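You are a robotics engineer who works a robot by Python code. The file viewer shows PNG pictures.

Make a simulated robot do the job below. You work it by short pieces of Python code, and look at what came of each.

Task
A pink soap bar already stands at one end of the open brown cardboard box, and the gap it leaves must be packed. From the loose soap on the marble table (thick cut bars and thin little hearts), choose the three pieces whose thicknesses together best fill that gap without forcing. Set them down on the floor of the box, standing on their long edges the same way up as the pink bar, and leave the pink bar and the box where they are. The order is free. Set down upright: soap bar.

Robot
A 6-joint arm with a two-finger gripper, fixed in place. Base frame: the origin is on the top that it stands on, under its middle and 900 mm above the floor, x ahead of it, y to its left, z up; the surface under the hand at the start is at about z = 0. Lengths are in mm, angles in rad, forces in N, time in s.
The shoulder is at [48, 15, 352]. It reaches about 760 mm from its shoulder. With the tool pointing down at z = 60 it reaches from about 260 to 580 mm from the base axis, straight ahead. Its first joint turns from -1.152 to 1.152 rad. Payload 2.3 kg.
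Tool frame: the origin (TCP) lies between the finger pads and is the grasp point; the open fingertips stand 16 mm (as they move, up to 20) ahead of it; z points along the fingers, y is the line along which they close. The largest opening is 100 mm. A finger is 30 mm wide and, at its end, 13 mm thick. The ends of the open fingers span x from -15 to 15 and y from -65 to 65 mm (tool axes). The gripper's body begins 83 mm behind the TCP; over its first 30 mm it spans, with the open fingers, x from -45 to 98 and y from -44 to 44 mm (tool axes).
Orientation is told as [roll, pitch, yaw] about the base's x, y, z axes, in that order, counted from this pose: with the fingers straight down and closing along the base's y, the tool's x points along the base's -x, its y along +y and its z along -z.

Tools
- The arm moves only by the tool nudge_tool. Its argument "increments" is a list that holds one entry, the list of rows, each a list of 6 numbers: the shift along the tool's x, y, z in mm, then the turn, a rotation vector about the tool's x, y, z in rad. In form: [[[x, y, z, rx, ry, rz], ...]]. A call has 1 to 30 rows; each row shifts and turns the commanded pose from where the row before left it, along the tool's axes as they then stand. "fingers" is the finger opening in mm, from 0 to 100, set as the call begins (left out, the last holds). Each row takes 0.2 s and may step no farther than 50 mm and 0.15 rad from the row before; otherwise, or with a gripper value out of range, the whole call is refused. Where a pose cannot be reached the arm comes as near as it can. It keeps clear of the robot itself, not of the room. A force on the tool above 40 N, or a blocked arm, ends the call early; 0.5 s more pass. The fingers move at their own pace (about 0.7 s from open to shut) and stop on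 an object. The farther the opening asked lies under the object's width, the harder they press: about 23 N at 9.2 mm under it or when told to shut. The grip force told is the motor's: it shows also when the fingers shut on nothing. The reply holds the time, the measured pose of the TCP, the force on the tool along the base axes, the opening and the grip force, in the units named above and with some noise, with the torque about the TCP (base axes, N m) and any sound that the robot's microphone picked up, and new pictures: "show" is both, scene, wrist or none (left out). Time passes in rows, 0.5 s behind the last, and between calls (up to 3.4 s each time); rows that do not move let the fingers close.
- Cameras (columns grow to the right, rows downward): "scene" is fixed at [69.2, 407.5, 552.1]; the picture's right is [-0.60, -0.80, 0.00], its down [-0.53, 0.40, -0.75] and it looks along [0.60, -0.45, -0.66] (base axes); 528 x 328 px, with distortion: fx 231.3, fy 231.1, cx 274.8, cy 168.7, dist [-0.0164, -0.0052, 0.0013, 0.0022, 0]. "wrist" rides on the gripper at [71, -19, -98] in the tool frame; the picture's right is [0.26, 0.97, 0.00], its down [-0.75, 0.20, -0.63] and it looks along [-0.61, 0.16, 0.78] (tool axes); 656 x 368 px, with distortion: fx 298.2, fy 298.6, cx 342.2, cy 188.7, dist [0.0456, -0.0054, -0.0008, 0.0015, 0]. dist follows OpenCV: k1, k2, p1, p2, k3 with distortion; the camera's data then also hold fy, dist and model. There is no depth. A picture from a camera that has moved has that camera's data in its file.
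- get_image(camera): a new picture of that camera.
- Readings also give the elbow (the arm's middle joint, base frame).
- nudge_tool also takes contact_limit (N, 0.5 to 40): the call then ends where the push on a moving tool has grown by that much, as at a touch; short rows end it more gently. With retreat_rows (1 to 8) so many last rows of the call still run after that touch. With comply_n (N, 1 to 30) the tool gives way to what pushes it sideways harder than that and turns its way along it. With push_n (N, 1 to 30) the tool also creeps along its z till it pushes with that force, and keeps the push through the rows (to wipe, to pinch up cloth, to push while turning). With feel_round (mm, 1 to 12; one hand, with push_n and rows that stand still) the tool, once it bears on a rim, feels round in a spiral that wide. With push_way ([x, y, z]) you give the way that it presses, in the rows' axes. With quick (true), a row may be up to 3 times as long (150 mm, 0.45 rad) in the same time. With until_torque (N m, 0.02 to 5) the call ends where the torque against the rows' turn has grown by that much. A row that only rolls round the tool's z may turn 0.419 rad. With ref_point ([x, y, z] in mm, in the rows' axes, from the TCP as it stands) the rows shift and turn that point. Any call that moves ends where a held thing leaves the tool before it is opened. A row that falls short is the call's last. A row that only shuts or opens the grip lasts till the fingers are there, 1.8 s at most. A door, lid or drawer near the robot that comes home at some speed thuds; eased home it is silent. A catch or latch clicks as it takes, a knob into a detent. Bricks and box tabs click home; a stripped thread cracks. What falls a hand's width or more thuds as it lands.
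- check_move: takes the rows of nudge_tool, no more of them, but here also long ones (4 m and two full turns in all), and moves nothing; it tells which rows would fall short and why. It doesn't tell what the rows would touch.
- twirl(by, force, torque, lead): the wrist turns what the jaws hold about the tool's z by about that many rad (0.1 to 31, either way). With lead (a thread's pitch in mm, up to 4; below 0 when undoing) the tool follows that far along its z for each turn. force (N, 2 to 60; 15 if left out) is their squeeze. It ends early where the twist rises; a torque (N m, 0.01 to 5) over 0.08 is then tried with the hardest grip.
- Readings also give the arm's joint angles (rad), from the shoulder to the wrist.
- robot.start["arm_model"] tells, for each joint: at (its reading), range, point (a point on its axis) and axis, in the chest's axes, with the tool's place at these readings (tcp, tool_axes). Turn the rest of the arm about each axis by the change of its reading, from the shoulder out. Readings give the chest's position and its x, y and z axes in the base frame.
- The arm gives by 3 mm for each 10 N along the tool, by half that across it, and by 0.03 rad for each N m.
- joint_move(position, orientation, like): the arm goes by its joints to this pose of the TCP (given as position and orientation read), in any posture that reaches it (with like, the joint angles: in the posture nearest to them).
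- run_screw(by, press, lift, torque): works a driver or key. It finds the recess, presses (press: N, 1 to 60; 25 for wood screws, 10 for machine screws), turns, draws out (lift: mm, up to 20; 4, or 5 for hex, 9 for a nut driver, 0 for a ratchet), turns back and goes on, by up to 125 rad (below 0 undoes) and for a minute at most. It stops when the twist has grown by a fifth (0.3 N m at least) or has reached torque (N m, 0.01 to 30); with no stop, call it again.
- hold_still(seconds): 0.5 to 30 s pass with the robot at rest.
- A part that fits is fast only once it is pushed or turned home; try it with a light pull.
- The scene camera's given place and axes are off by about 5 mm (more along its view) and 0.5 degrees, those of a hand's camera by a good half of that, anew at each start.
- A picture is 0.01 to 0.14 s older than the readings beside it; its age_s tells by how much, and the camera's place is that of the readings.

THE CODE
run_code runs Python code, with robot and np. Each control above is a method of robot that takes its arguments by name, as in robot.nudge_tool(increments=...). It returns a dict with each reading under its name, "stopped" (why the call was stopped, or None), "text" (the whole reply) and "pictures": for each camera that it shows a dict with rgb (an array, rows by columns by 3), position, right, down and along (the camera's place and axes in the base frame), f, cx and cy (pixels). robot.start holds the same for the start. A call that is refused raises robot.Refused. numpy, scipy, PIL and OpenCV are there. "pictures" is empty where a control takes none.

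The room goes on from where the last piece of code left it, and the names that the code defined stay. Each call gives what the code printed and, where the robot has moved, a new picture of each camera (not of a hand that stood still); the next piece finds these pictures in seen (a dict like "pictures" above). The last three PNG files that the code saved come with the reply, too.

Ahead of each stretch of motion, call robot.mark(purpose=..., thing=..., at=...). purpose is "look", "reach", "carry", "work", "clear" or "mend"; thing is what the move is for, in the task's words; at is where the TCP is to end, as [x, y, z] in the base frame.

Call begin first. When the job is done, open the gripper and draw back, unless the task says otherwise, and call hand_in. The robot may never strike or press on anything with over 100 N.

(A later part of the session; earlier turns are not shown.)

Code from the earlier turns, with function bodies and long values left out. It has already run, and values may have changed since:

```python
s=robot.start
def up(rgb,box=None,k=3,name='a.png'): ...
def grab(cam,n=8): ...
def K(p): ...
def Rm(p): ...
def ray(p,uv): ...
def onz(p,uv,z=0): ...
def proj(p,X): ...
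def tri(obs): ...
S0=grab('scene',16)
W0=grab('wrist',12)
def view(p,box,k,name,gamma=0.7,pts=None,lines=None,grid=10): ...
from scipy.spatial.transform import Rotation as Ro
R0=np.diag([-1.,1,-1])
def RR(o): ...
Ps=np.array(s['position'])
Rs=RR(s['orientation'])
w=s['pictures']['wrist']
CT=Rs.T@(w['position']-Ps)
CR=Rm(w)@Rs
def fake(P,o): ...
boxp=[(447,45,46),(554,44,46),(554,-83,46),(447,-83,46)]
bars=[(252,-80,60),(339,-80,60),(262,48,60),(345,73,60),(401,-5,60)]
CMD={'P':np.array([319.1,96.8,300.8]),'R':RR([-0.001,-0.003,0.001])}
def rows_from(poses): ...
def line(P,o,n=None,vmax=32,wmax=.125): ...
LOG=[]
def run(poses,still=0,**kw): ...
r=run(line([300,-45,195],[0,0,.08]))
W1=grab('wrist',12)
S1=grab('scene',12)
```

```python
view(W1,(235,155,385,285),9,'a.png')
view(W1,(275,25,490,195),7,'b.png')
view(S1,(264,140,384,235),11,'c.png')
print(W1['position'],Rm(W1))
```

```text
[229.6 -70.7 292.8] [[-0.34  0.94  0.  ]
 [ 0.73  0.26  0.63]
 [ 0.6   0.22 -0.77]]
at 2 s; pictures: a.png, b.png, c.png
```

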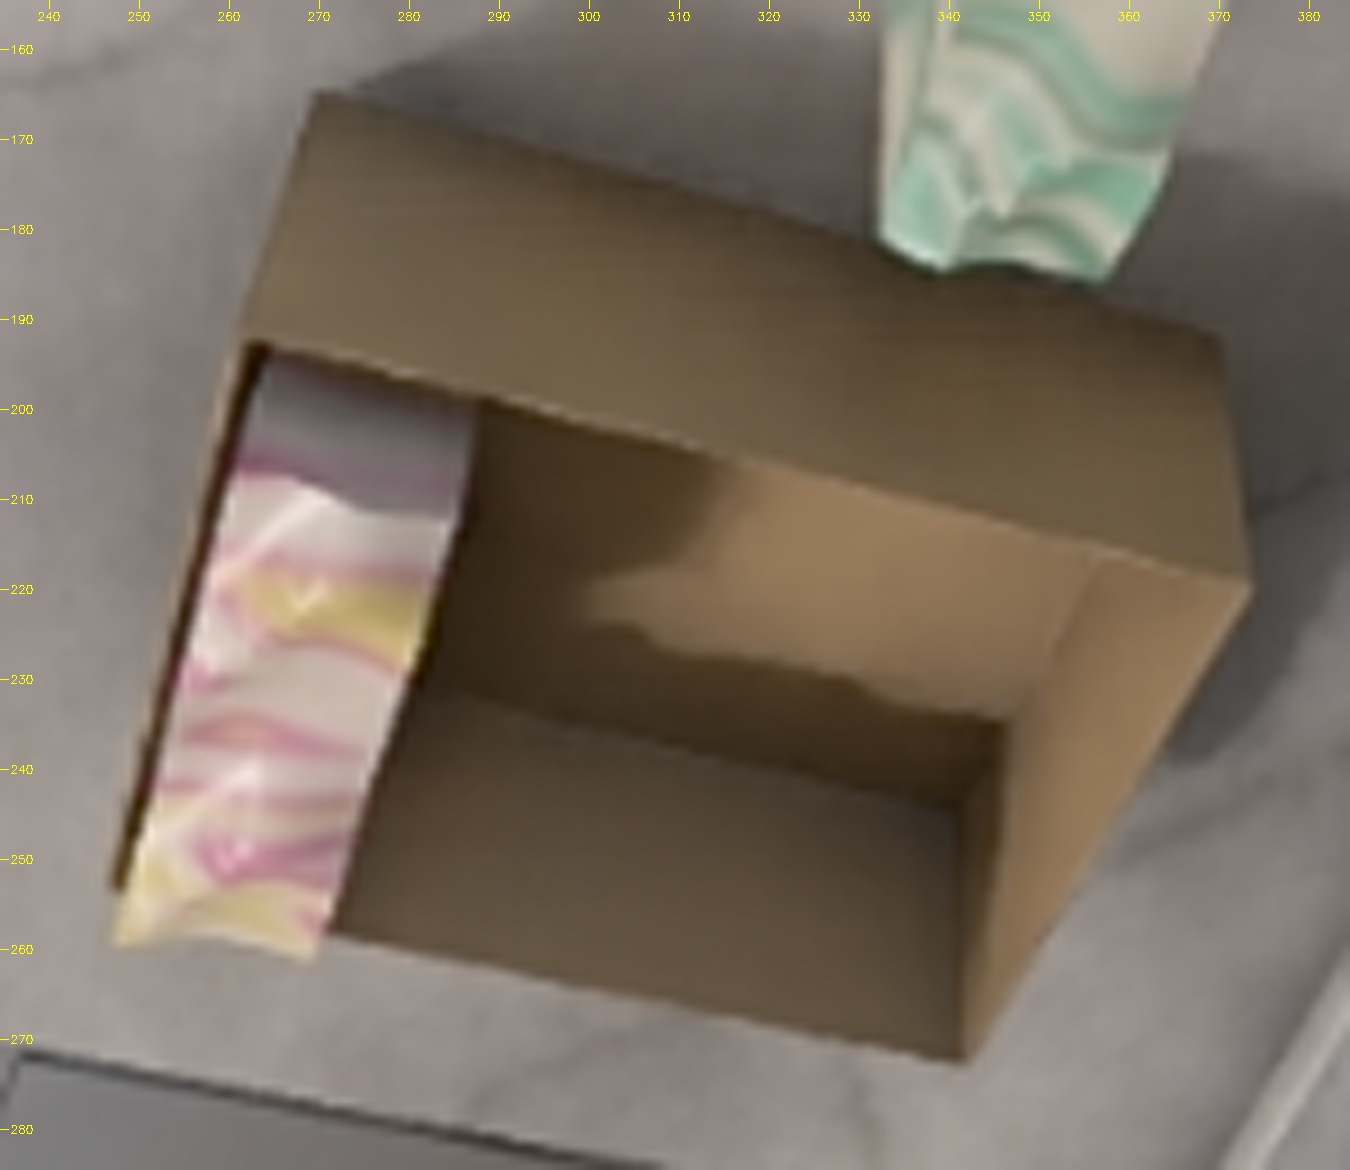

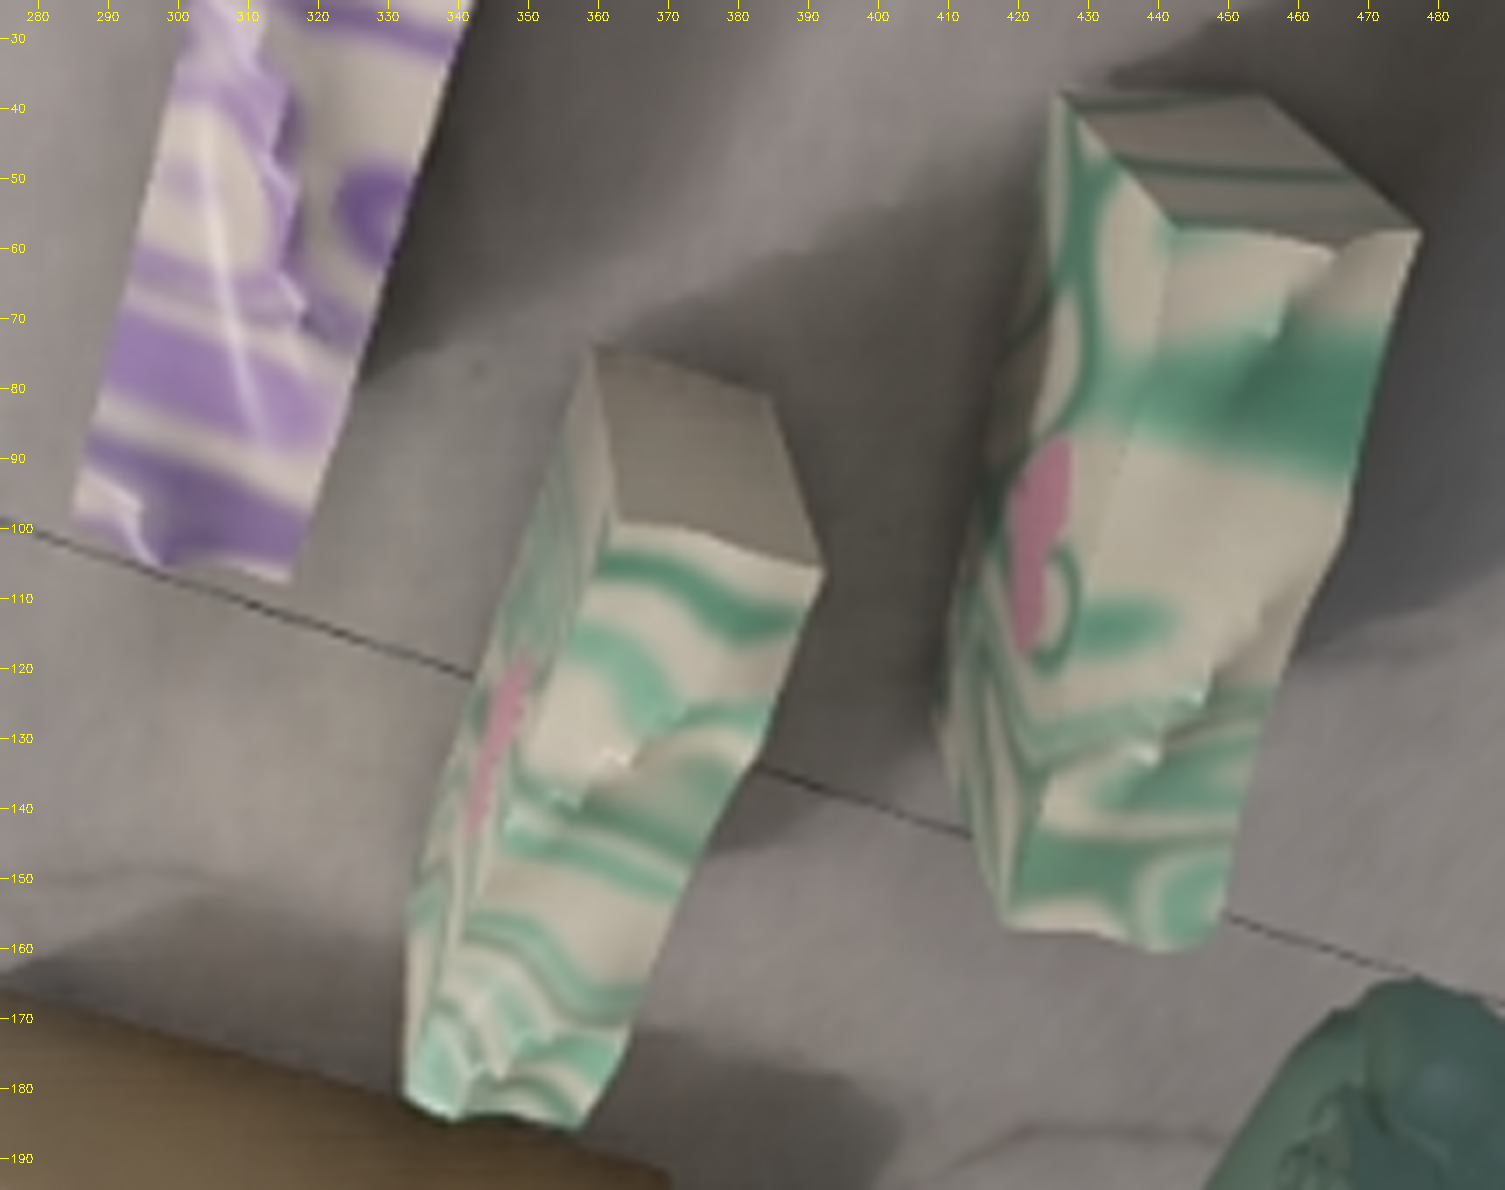

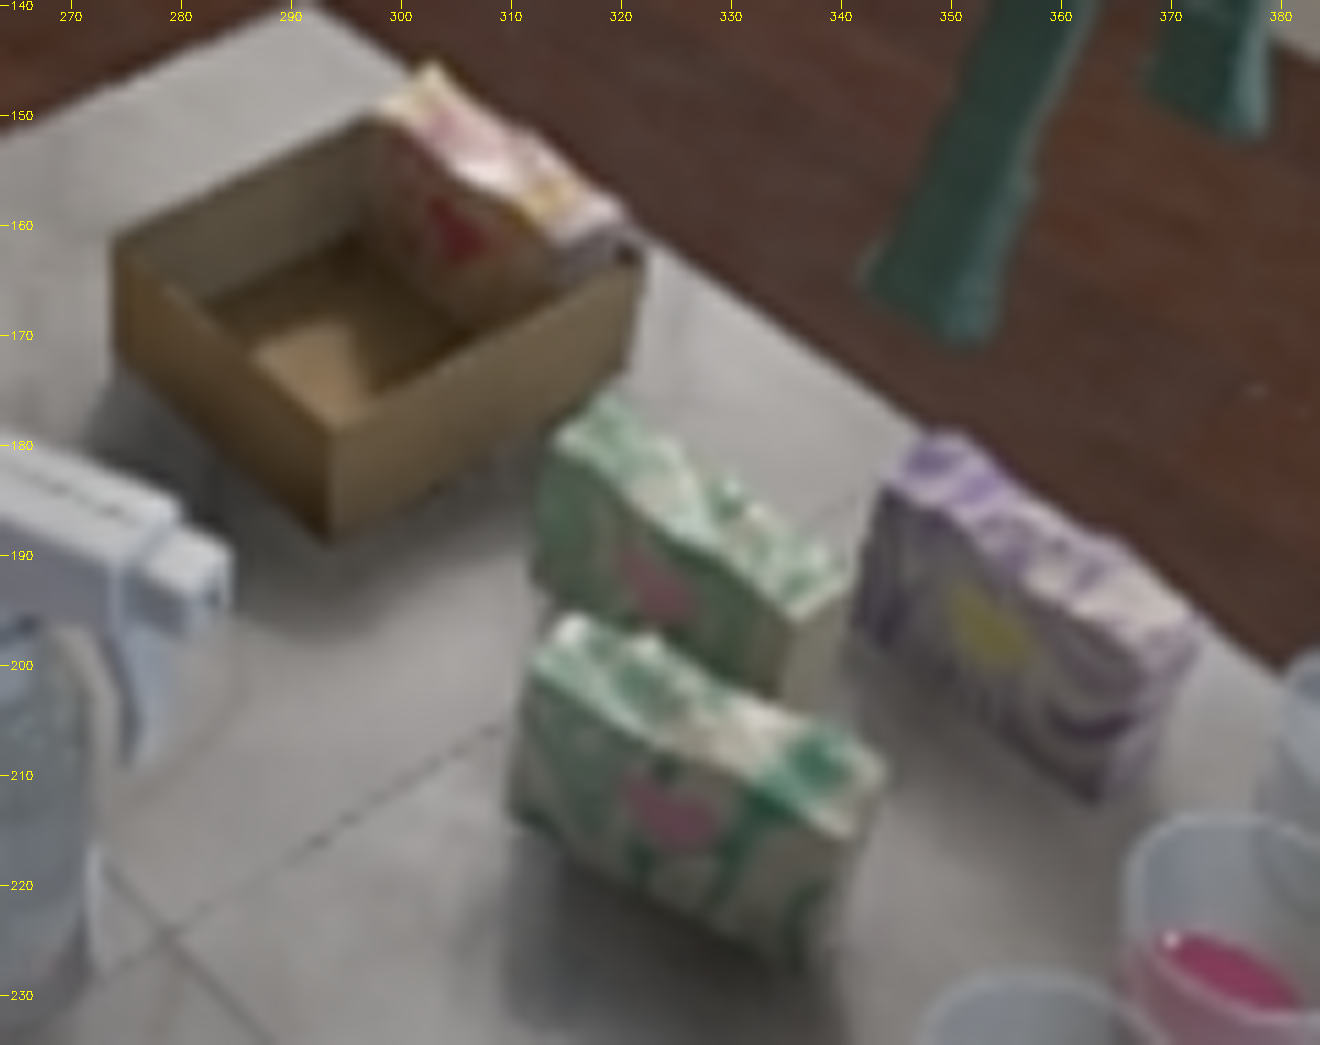

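```python
from scipy.optimize import least_squares
V={'S':S1,'W0':W0,'W1':W1}
OB={
'NRt':{'S':(293.7,178.3),'W0':(278.7,130.3),'W1':(373.9,219.6)},
'NRb':{'S':(293.3,189.2),'W0':(284,113.5),'W1':(370.2,192.0)},
'FRt':{'S':(273.5,161.5),'W0':(269.3,192.2),'W1':(342.3,272.7)},
'NLt':{'S':(322.6,162.8),'W0':(171.5,104.5),'W1':(261.0,192.0)},
'NLb':{'S':(320.3,173),'W0':(188,89.6),'W1':(269.7,164.5)},
'FLt':{'W1':(246.3,253.3)},
'FRb':{'S':(274,172)},
'cross':{'S':(278.7,224.8),'W0':(385,80.5),'W1':(492,169)},
'g1FRt':{'S':(313.7,179.3),'W0':(248.7,90.5),'W1':(357.4,186)},
'g1FLt':{'S':(319,175.5),'W0':(224.5,86.5),'W1':(332.3,181.3)},
'g1NRt':{'S':(335.7,195.7),'W0':(250.3,1.5),'W1':(392.3,106)},
'g1NLt':{'S':(341,191.3),'W1':(362.2,99.5)},
'g1FRb':{'S':(311.7,192),'W0':(259.5,72.5)},
'g1NLb':{'W1':(359.3,73.3)},'g1NRb':{'W1':(384.5,81.2)},
'g2FRt':{'S':(311.5,199.8),'W0':(314.3,55.5),'W1':(448.3,159.5)},
'g2FLt':{'S':(315.7,195.3),'W0':(291,55.3),'W1':(418,157)},
'g2FRb':{'S':(309.5,213.5),'W0':(318.5,39)},
'g2NRt':{'S':(340.5,215.7),'W1':(477.8,57.5)},
'g2NLt':{'S':(344.5,209.5),'W1':(442,57)},
'g2NRb':{'S':(336,228),'W1':(455,38.3)},
'g2NLb':{'W1':(425.4,37.5)},'g2FLb':{'W1':(408,128)},
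'pFRt':{'S':(343.8,183.3),'W1':(315.8,107.8)},
'pFLt':{'S':(349,178.3),'W1':(284.8,98)},
'pNRb':{'S':(363,212.7)},'pFRb':{'S':(340.8,196.5)},
'kNRt':{'S':(314.5,162.5),'W1':(285.3,212.2)},
'kNLt':{'S':(320.3,158.8),'W1':(260.2,207.2)},
'kFRt':{'S':(297,149.3),'W1':(269.3,261.5)},
'kFLt':{'S':(302.8,144.8),'W1':(247,259.5)},
'tabc':{'S':(292,139.3),'W0':(162.7,203),'W1':(208.8,265)},
}
TABLE=['NRb','NLb','FRb','cross','g1FRb','g1NLb','g1NRb','g2FRb','g2NRb','g2NLb','g2FLb','pNRb','pFRb','tabc']
RIM=['NRt','FRt','NLt','FLt']
VERT=[('NRt','NRb'),('NLt','NLb'),('FRt','FRb'),('g1FRt','g1FRb'),('g1NLt','g1NLb'),('g1NRt','g1NRb'),('g2FRt','g2FRb'),('g2NRt','g2NRb'),('g2NLt','g2NLb'),('g2FLt','g2FLb'),('pFRt','pFRb')]
def adj(p,*ds):
    q=dict(p);M=Rm(p);U,_,Vt=np.linalg.svd(M);M=U@Vt;pos=np.array(p['position'],float)
    for d in ds:
        pos=pos+M.T@d[:3];M=Ro.from_rotvec(d[3:]).as_matrix().T@M
    q['position']=pos;q['right'],q['down'],q['along']=M;return q
def BA(show=True):
    global X,C,ZT,ZR,EXT
    names=list(OB);wv=[k for k in V if k!='S']
    X0=[]
    for n in names:
        o=OB[n]
        X0.append(tri([(V[k],u) for k,u in o.items()])[0] if len(o)>1 else onz(V[list(o)[0]],list(o.values())[0],0 if n in TABLE else 50)[0])
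    x0=np.r_[np.zeros(12+6*len(wv)),0,48,np.ravel(X0)];m=12+6*len(wv)
    def un(x):
        C={'S':adj(V['S'],x[:6])}
        for i,k in enumerate(wv): C[k]=adj(V[k],x[12+6*i:18+6*i],x[6:12])
        return C,x[m],x[m+1],dict(zip(names,x[m+2:].reshape(-1,3)))
    def f(x):
        C,zt,zr,X=un(x);r=[x[:6]/[4,4,7,.008,.008,.008],x[6:12]/[2.2,2.2,3.5,.0045,.0045,.0045],x[12:m]/np.tile([.7,.7,.7,.003,.003,.003],len(wv)),[zt/4]]
        for k in V:
            ns=[n for n in names if k in OB[n]]
            if ns: r.append(((proj(C[k],[X[n] for n in ns])-np.array([OB[n][k] for n in ns]))/.45).ravel())
        r.append([(X[n][2]-zt)/.3 for n in TABLE]);r.append([(X[n][2]-zr)/.2 for n in RIM])
        for a,b in VERT: r.append((X[a]-X[b])[:2]/.5)
        return np.concatenate(r)
    sol=least_squares(f,x0,loss='soft_l1',f_scale=2,x_scale='jac');x=sol.x;C,ZT,ZR,X=un(x);EXT=x[6:12]
    sd=np.sqrt(np.diag(np.linalg.pinv(sol.jac.T@sol.jac)))
    print('cost',sol.cost,'scene',x[:3],x[3:6]*1e3,'ext',x[6:9],x[9:12]*1e3,'zt',ZT,sd[m],'rim',ZR,sd[m+1])
    for i,k in enumerate(wv): print(k,x[12+6*i:15+6*i],x[15+6*i:18+6*i]*1e3)
    if show:
        for i,n in enumerate(names): print(n,X[n].round(1),sd[m+2+3*i:m+5+3*i].round(1),{k:np.round(proj(C[k],X[n])[0]-u,1).tolist() for k,u in OB[n].items()})
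BA()
```

```text
cost 20.133931043602907 scene [ 0.46  0.4  -6.58] [-3.34 -2.51  0.03] ext [-0.41  0.04  1.76] [-0.98 -2.4   0.18] zt 0.6477979983504382 2.8247439500243963 rim 50.21578606633841 2.706101466583525
W0 [-0.07 -0.1   0.03] [ 0.82 -0.54 -0.55]
W1 [0.03 0.1  0.04] [-1.27 -0.49  0.64]
NRt [449.3  45.4  50.2] [3.  2.4 2.7] {'S': [0.2, 0.1], 'W0': [-0.1, 0.0], 'W1': [-0.1, 0.2]}
NRb [449.4  45.1   0.7] [3.  2.5 2.8] {'S': [-0.1, 0.0], 'W0': [0.2, -0.0], 'W1': [0.1, -0.1]}
FRt [556.8  45.1  50.2] [3.5 2.6 2.7] {'S': [0.1, -0.4], 'W0': [0.1, -0.2], 'W1': [0.0, -0.1]}
NLt [449.8 -83.3  50.2] [3.  2.7 2.7] {'S': [0.0, -0.2], 'W0': [-0.1, 0.5], 'W1': [0.1, -0.5]}
NLb [449.9 -83.3   0.6] [3.  2.7 2.8] {'S': [0.4, 0.3], 'W0': [-0.1, 0.0], 'W1': [0.1, 0.1]}
FLt [557.8 -83.4  50.2] [3.7 2.9 2.7] {'W1': [0.0, -0.0]}
FRb [556.7  45.    0.6] [3.5 2.7 2.8] {'S': [-0.3, -0.2]}
cross [369.1 167.3   0.6] [2.9 2.5 2.8] {'S': [0.2, -0.4], 'W0': [0.0, 0.1], 'W1': [0.1, -0.0]}
g1FRt [402.3   6.7  59.6] [2.9 2.4 2.7] {'S': [-0.1, 0.1], 'W0': [-0.2, -0.2], 'W1': [0.2, 0.0]}
g1FLt [404.6 -19.2  60.3] [2.9 2.4 2.8] {'S': [0.1, -0.1], 'W0': [0.2, -0.1], 'W1': [-0.1, 0.1]}
g1NRt [315.3   3.3  58.4] [2.7 2.3 2.7] {'S': [0.1, 0.4], 'W0': [0.0, 0.1], 'W1': [-0.1, 0.1]}
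g1NLt [317.4 -22.4  60.2] [2.7 2.4 2.8] {'S': [0.4, -0.1], 'W1': [0.1, -0.1]}
g1FRb [402.1   6.6   0.6] [2.9 2.4 2.8] {'S': [0.0, 0.5], 'W0': [-0.1, 0.3]}
g1NLb [317.1 -22.4   0.6] [2.7 2.4 2.8] {'W1': [-0.1, 0.2]}
g1NRb [315.6   3.4   0.7] [2.7 2.3 2.8] {'W1': [0.0, -0.2]}
g2FRt [343.8  72.1  63.5] [2.7 2.3 2.7] {'S': [0.1, 0.1], 'W0': [0.3, -0.9], 'W1': [-0.2, 0.5]}
g2FLt [352.8  47.8  57.7] [2.7 2.3 2.7] {'S': [-0.4, 0.1], 'W0': [-0.0, 0.1], 'W1': [0.1, 0.0]}
g2FRb [343.6  72.1   0.7] [2.8 2.3 2.8] {'S': [-0.0, 0.4], 'W0': [-0.1, 0.3]}
g2NRt [261.3  46.3  58.1] [2.7 2.3 2.7] {'S': [-0.2, -0.0], 'W1': [-0.0, 0.1]}
g2NLt [269.3  21.4  58. ] [2.7 2.3 2.8] {'S': [-0.4, -0.2], 'W1': [-0.0, -0.0]}
g2NRb [261.6  46.3   0.7] [2.7 2.3 2.8] {'S': [0.4, 0.2], 'W1': [0.0, -0.1]}
g2NLb [269.4  21.4   0.7] [2.7 2.3 2.8] {'W1': [0.0, -0.1]}
g2FLb [352.9  48.1   0.7] [2.8 2.4 2.8] {'W1': [-0.2, -0.2]}
pFRt [336.3 -55.7  60.3] [2.9 2.4 3.2] {'S': [0.1, -0.6], 'W1': [0.1, -0.2]}
pFLt [336.5 -81.3  61.5] [3.  2.5 3.6] {'S': [0.4, 0.5], 'W1': [-0.0, 0.1]}
pNRb [250.4 -58.3   0.6] [3.1 3.3 2.8] {'S': [0.0, -0.0]}
pFRb [336.1 -55.7   0.6] [2.9 2.5 2.8] {'S': [-0.5, -0.5]}
kNRt [460.8 -53.5  60.3] [3.5 2.6 3.2] {'S': [-0.1, -0.5], 'W1': [0.1, -0.1]}
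kNLt [459.9 -79.9  62.8] [3.6 2.7 3.3] {'S': [-0.1, -0.2], 'W1': [0.0, -0.1]}
kFRt [549.3 -53.7  61.5] [4.1 2.8 3.2] {'S': [-0.0, -0.2], 'W1': [0.0, -0.1]}
kFLt [547.6 -80.1  66.5] [4.2 2.8 3.2] {'S': [0.1, 0.8], 'W1': [-0.1, 0.2]}
tabc [ 673.8 -137.3    0.6] [4.4 3.4 2.8] {'S': [-0.4, 0.3], 'W0': [-0.0, -0.4], 'W1': [-0.1, 0.3]}
at 2 s; pictures: none, as the robot has not moved
```

```python
view(W1,(165,90,245,230),8,'a.png',gamma=.55)
view(W1,(430,155,520,275),9,'b.png',gamma=.5)
view(W0,(430,155,520,275),9,'c.png',gamma=.5)
```

```text
at 2 s; pictures: a.png, b.png, c.png
```

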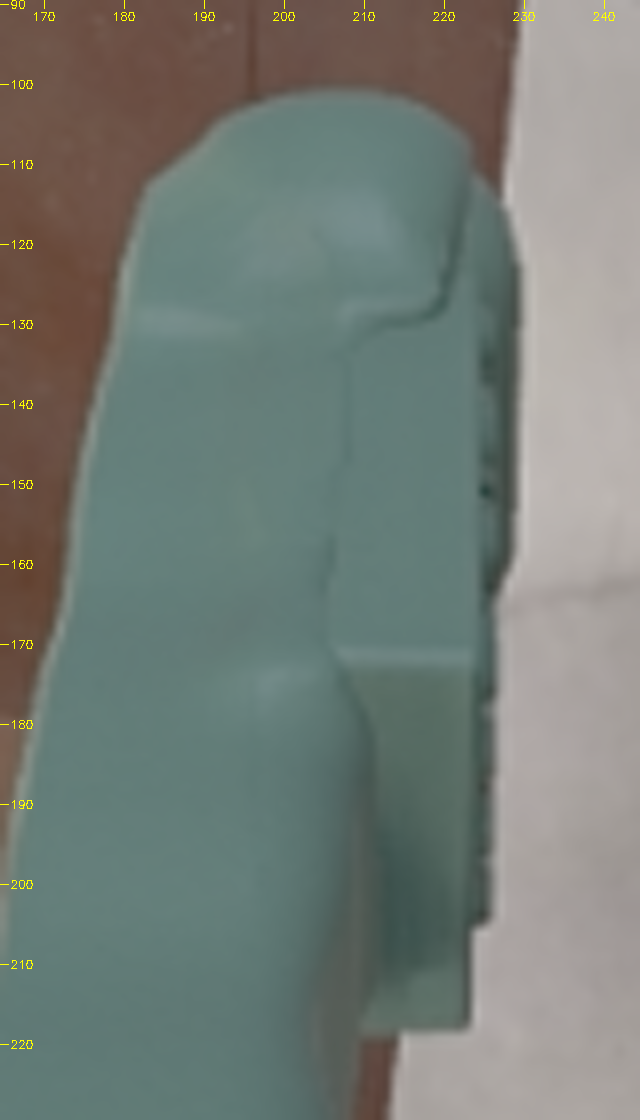

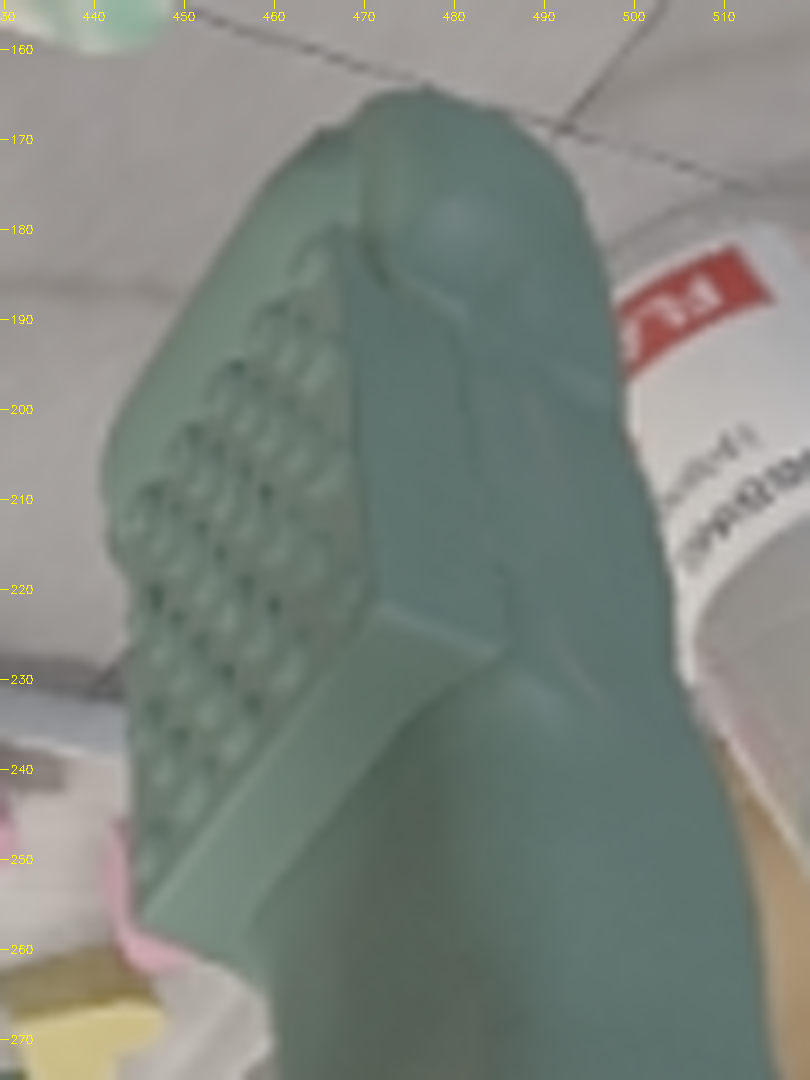

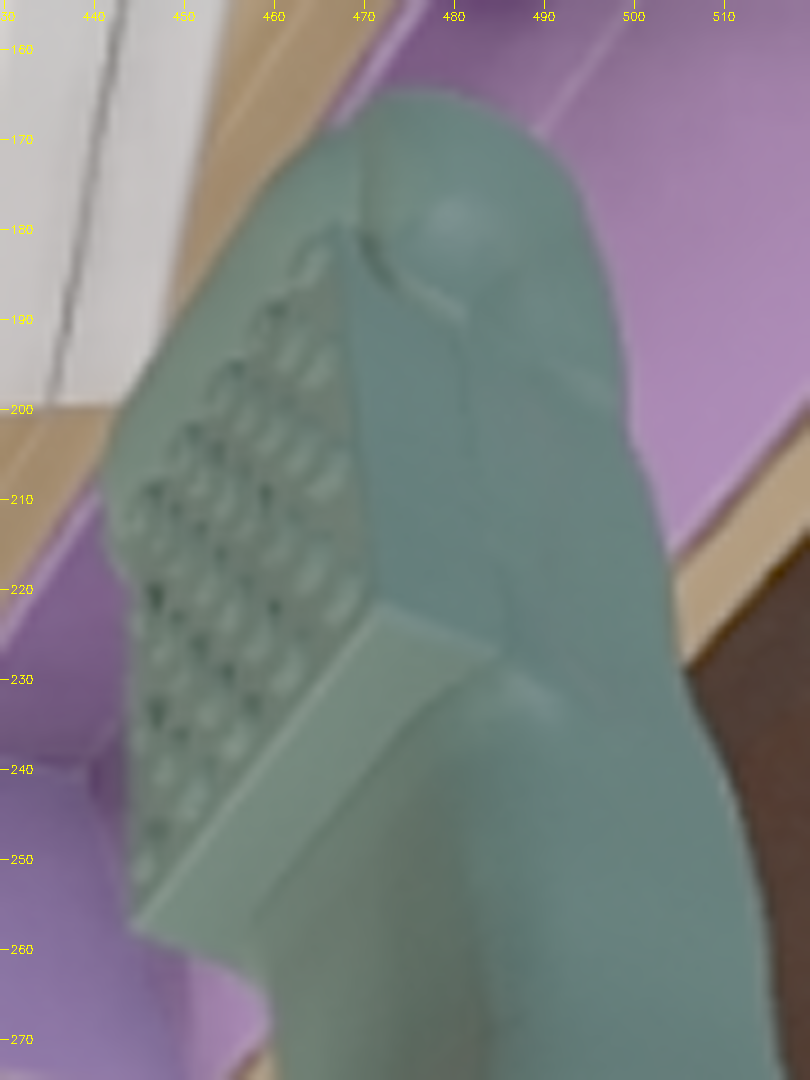

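```python
R1=RR(r['orientation']);print(R1.T@(W1['position']-r['position']),(Rm(W1)@R1*100), CR*100)
TC=dict(W0);TC['position']=(CT+R1.T@(W1['position']-r['position']))/2;TC['right'],TC['down'],TC['along']=(CR+Rm(W1)@R1)/2
PADUV=np.array([(471.3,221.7),(444,257.5),(223.7,171.2),(223.3,218.3)]);SG=np.array([(1,1,1),(-1,1,1),(1,-1,1),(-1,-1,1)])
def f(x):
    return np.r_[((proj(adj(TC,x[:6]),SG*x[6:9])-PADUV)/.35).ravel(),x[:6]/[2.2,2.2,3.5,.0045,.0045,.0045],(x[7]-51)/1.]
so=least_squares(f,np.r_[np.zeros(6),11,51,-12],x_scale='jac');print(so.x[:3],so.x[3:6]*1e3,so.x[6:],so.fun)
c=adj(TC,so.x[:6]);print(c['position'])
def ony(p,uv,y):
    d=ray(p,uv); return p['position']+d*((y-p['position'][1])/d[:,1])[:,None]
print(ony(c,[(467,180),(466,169),(459,176),(450,189),(442,202),(440.7,208),(442,216),(446,208)],51))
print(ony(adj(TC,EXT),[(467,180),(466,169),(459,176),(450,189),(442,202),(440.7,208),(442,216),(446,208)],51))
L=[proj(c,[(15,y*50,16),(15,y*65,16),(-15,y*65,16),(-15,y*50,16),(15,y*50,16)]) for y in (1,-1)]
view(W1,(160,80,520,275),4,'a.png',gamma=.55,lines=L,grid=20)
```

```text
[ 70.09 -20.23 -98.35] [[ 25.88  96.6   -0.06]
 [-75.12  20.09 -62.89]
 [-60.73  16.31  77.76]] [[ 25.89  96.6   -0.27]
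 [-75.17  19.97 -62.86]
 [-60.66  16.48  77.78]]
[ -1.23  -5.69 -11.65] [ 1.76 -2.16  1.32] [ 11.83  48.32 -17.95] [ 0.22 -0.5  -0.02  0.38  0.76  0.41 -1.1  -0.48 -0.56 -2.59 -3.33  0.39
 -0.48  0.29 -2.68]
[  81.79  -23.97 -103.84]
[[17.36 51.    3.47]
 [19.78 51.    8.68]
 [14.42 51.   10.34]
 [ 5.88 51.   10.81]
 [-2.71 51.   10.6 ]
 [-5.2  51.    8.73]
 [-6.41 51.    4.12]
 [-1.66 51.    5.  ]]
[[  8.48  51.     4.16]
 [ 10.74  51.     9.09]
 [  5.68  51.    10.64]
 [ -2.38  51.    11.05]
 [-10.49  51.    10.82]
 [-12.83  51.     9.05]
 [-13.96  51.     4.69]
 [ -9.47  51.     5.54]]
at 2 s; pictures: a.png
```

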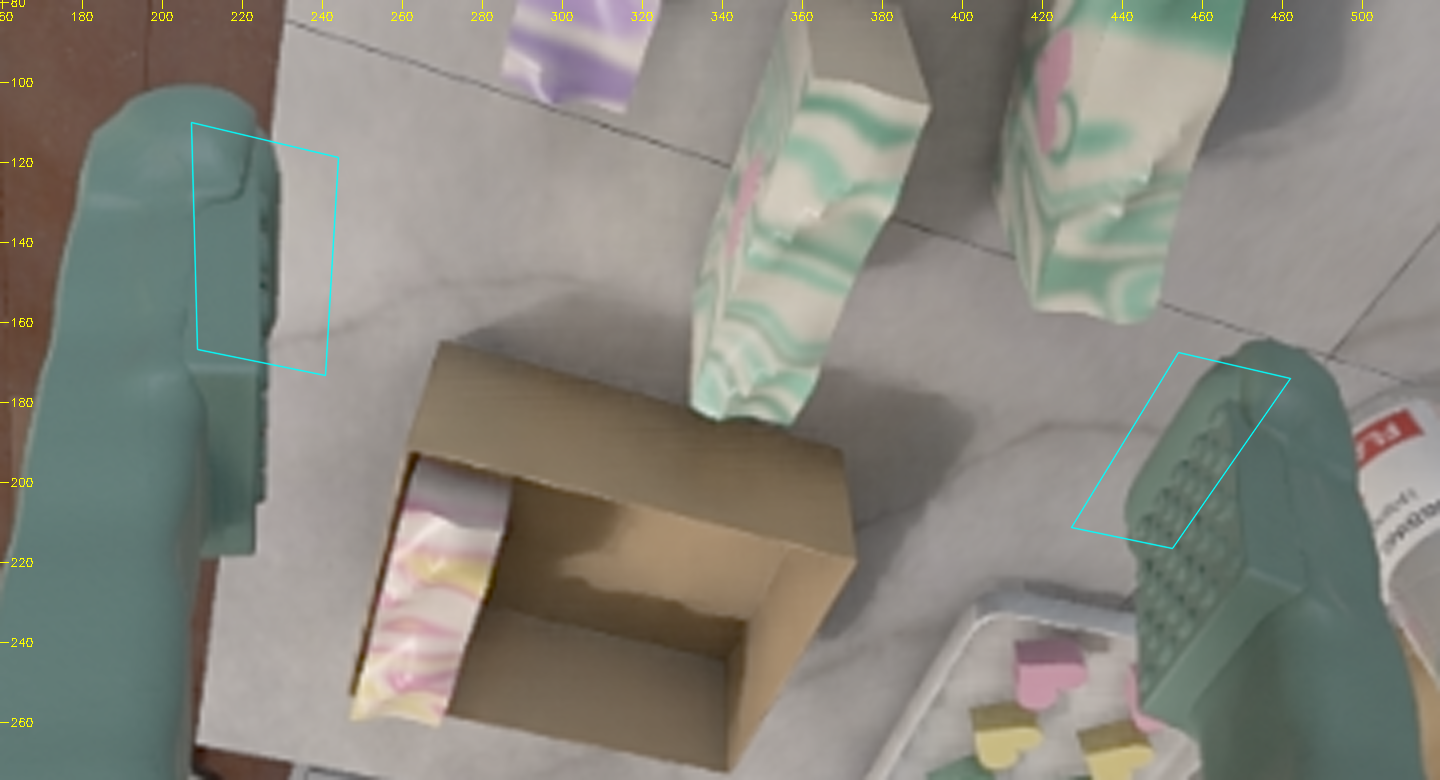

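```python
c=adj(TC,EXT)
for z in (-10,-14,-18,-22,-26):
    Q=onz(c,PADUV,z);print(z,Q[:,:2].round(1).tolist(),Q.mean(0))
L=[proj(c,[(15,y*50,16),(15,y*65,16),(-15,y*65,16),(-15,y*50,16),(15,y*50,16)]) for y in (1,-1)]
view(W1,(160,80,520,275),4,'a.png',gamma=.55,lines=L,grid=20)
def T2B(rr,pts): return np.array(rr['position'])+np.array(pts,float)@RR(rr['orientation']).T
L=[proj(C['S'],T2B(r,[(15,y*50,16),(15,y*65,16),(-15,y*65,16),(-15,y*50,16),(15,y*50,16)])) for y in (1,-1)]
view(S1,(330,95,430,185),11,'b.png',gamma=.55,lines=L)
L=[proj(C['S'],T2B(s,[(15,y*50,16),(15,y*65,16),(-15,y*65,16),(-15,y*50,16),(15,y*50,16)])) for y in (1,-1)]
view(S0,(285,70,395,160),11,'c.png',gamma=.55,lines=L)
```

```text
-10 [[-1.8, 53.6], [-25.7, 53.6], [-1.7, -44.6], [-25.9, -44.4]] [-13.77   4.57 -10.  ]
-14 [[1.5, 50.3], [-21.3, 50.3], [1.6, -43.5], [-21.5, -43.2]] [ -9.94   3.45 -14.  ]
-18 [[4.8, 46.9], [-16.9, 46.9], [4.8, -42.3], [-17.1, -42.1]] [ -6.11   2.33 -18.  ]
-22 [[8.1, 43.5], [-12.5, 43.5], [8.1, -41.2], [-12.8, -41.0]] [ -2.28   1.21 -22.  ]
-26 [[11.4, 40.1], [-8.2, 40.1], [11.4, -40.1], [-8.4, -39.9]] [  1.55   0.09 -26.  ]
at 2 s; pictures: a.png, b.png, c.png
```

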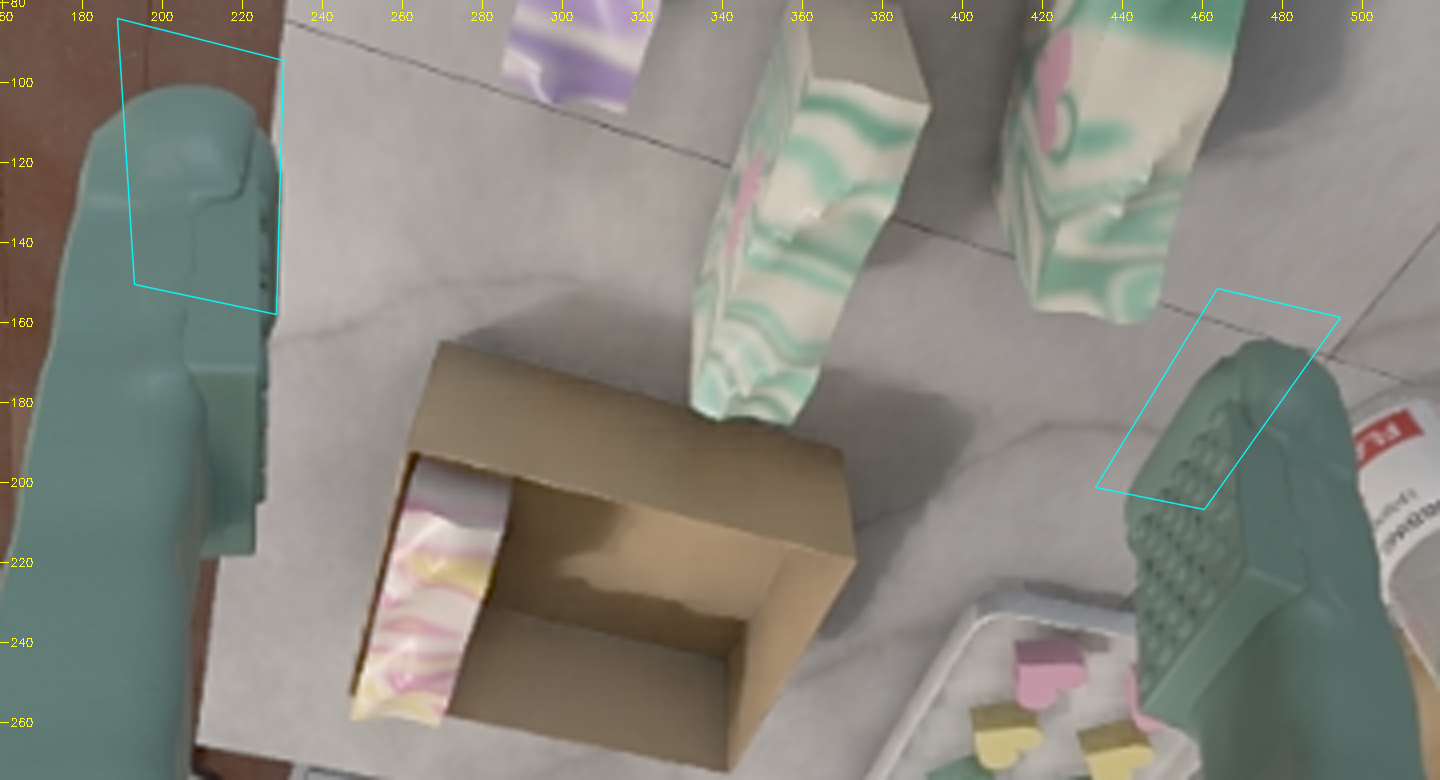

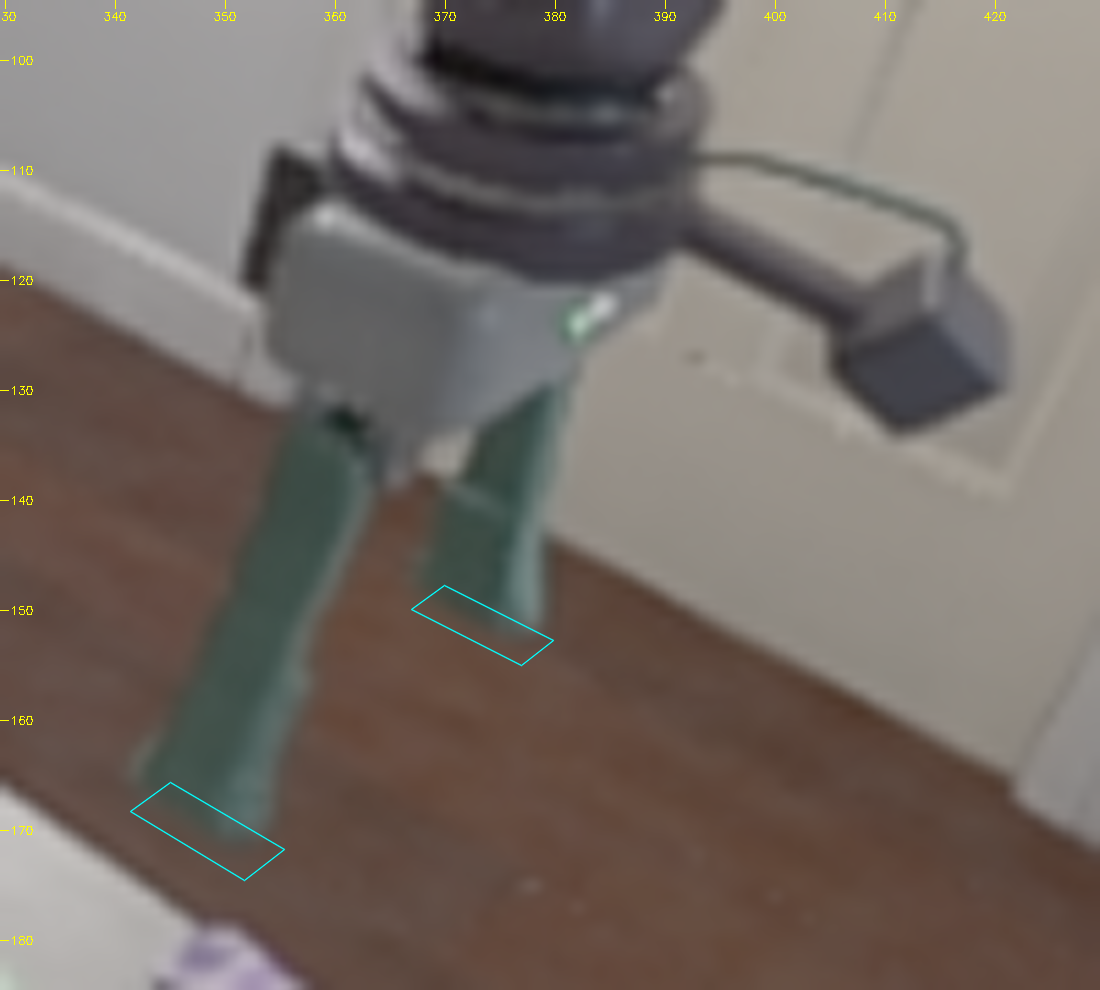

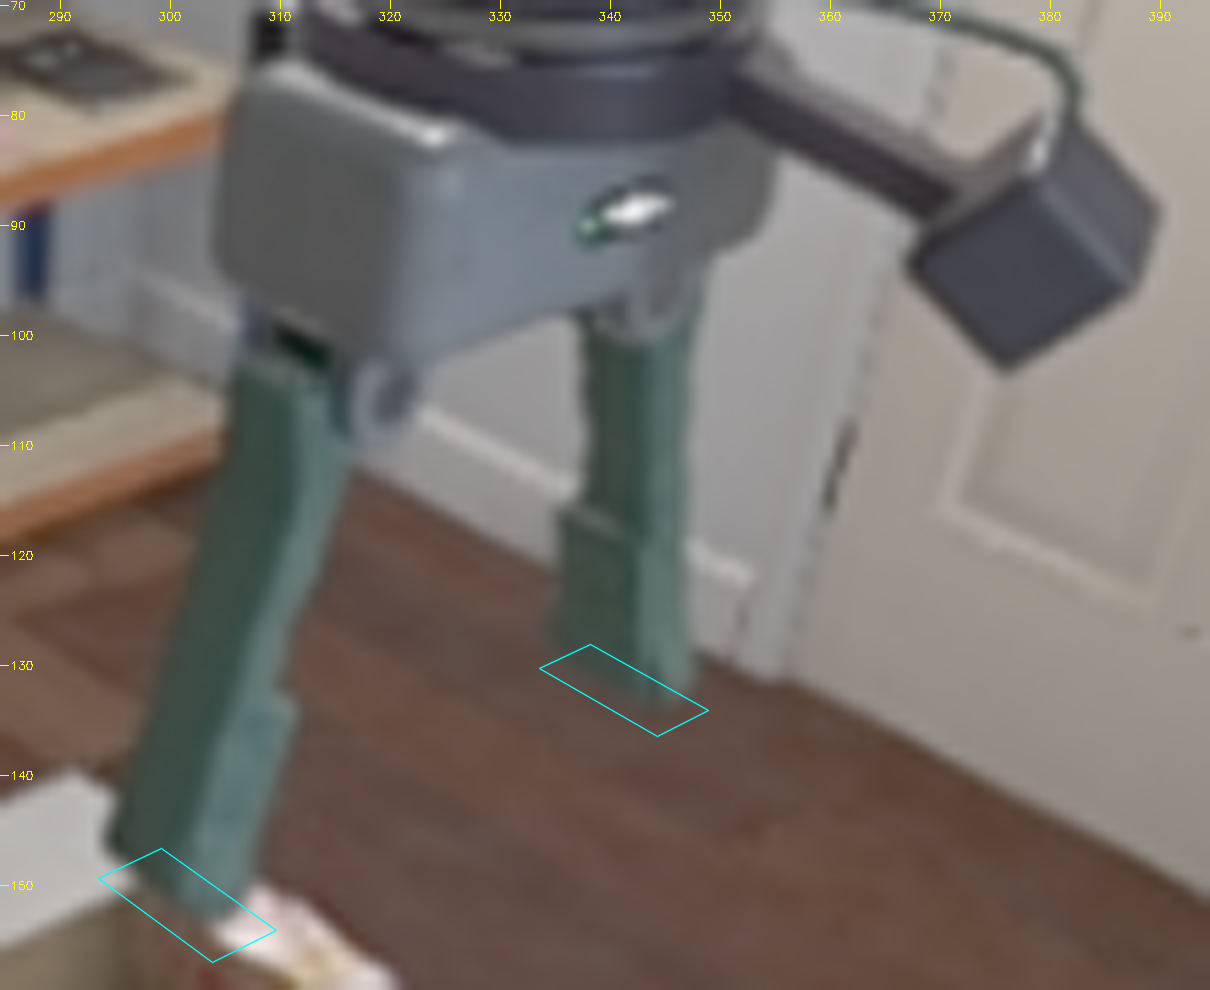

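```python
print(onz(C['W1'],[(284.8,98),(306,0),(315.8,107.8),(349.5,0)],60.5))
r1=r
robot.mark(purpose='reach',thing='purple soap bar',at=[293,-70,108])
r2=run(line([293.5,-70,108],[0,0,np.pi/2+.03]),still=2)
W2=grab('wrist',12);S2=grab('scene',12)
view(W2,(0,0,656,368),2.4,'a.png',grid=40)
view(S2,(325,125,425,225),11,'b.png',gamma=.55)
```

```text
[[336.81 -81.34  60.5 ]
 [267.77 -82.21  60.5 ]
 [336.44 -55.73  60.5 ]
 [258.32 -55.45  60.5 ]]
time: 5.8
position: [293.4, -69.5, 108.4]
orientation: [0.001, -0.002, 1.607]
ft_force: [0.1, -0.2, -0.4]
mean force: [0.57, -0.05, -0.09]
wrist_torque: [0.0, -0.03, 0.0]
width: 100.1
finger_force: 0.1
joint angles: [0.234, 0.705, 0.0, 2.384, 0.002, 0.052, -1.84]
elbow: [257.2, -61.3, 560.7]
joints allow a turn about the tool's z of: [5.061, -1.396]
chest position: [-0.7, 1.2, 352.7]
chest axes: [[1.0, 0.0, 0.0], [0.0, 1.0, 0.0], [0.0, 0.0, 1.0]]
at 6 s; pictures: scene, wrist, a.png, b.png
```

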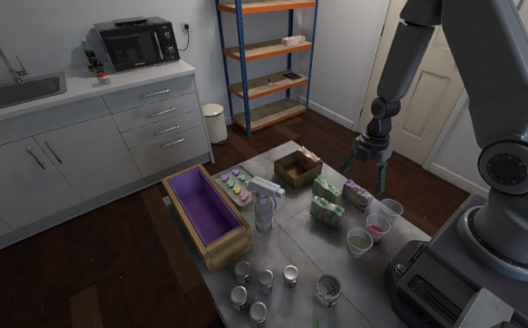

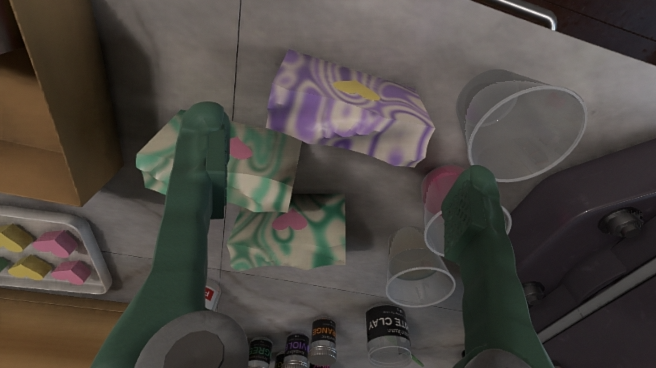

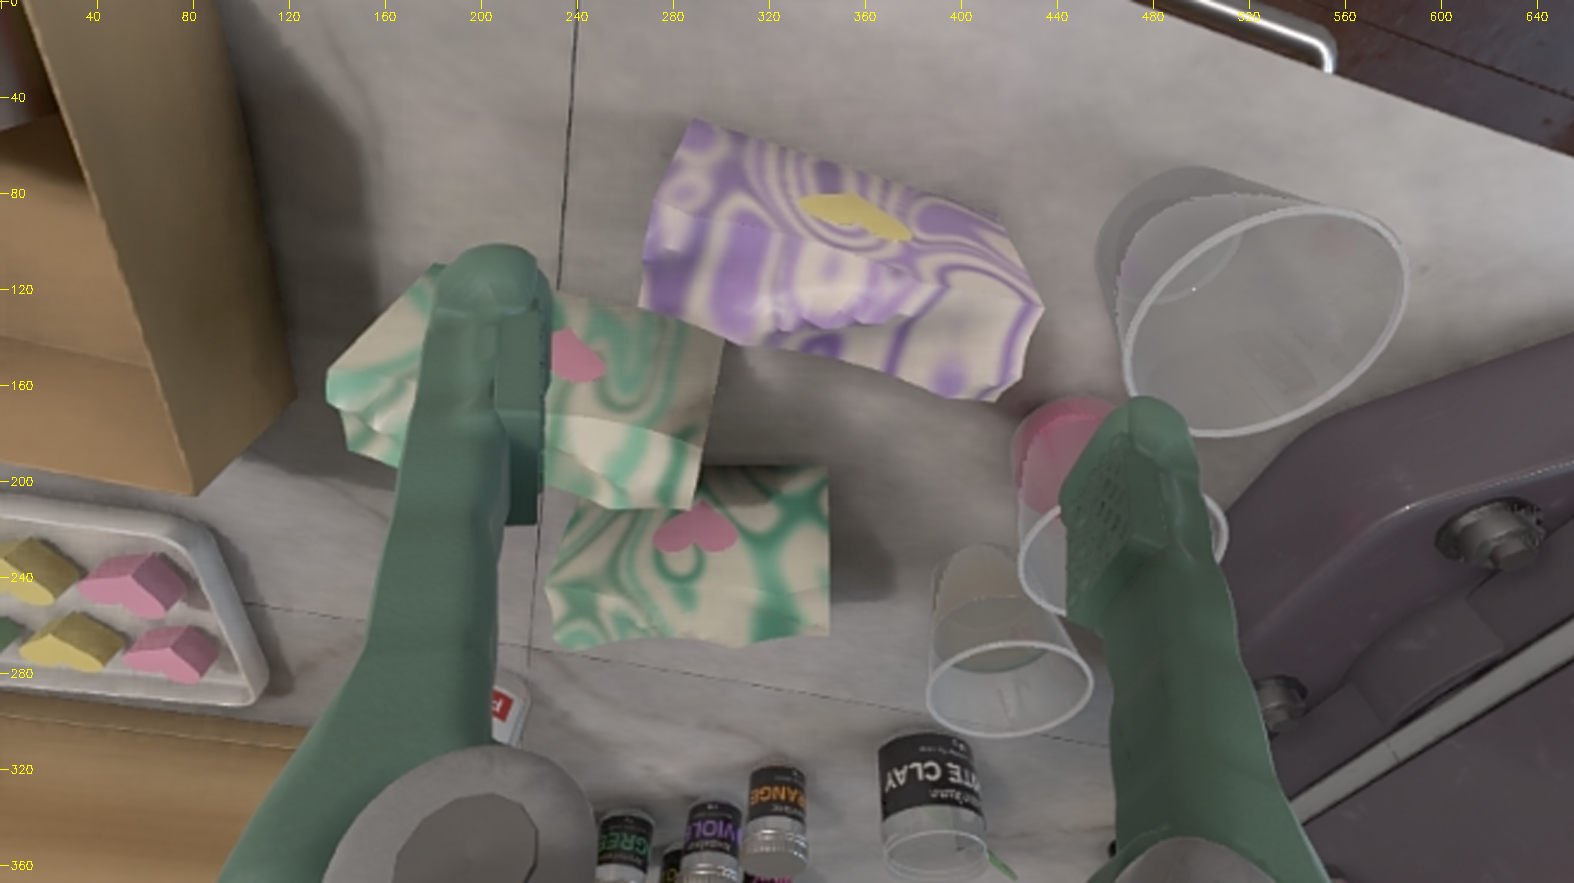

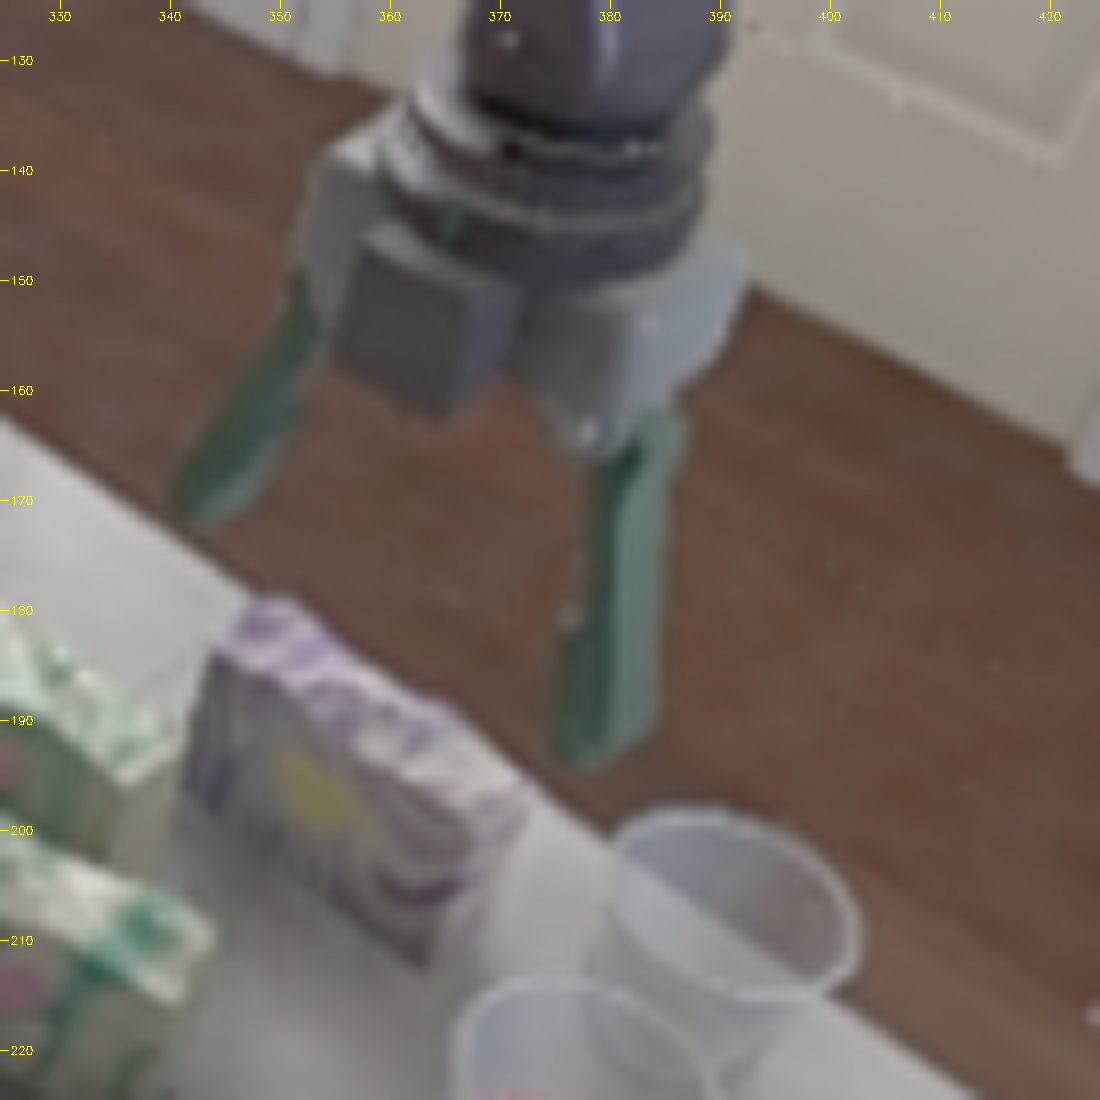

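```python
view(W2,(255,40,445,180),8,'a.png')
view(W2,(60,100,305,225),6,'b.png')
view(W2,(215,180,360,280),9,'c.png')
```

```text
at 6 s; pictures: a.png, b.png, c.png
```

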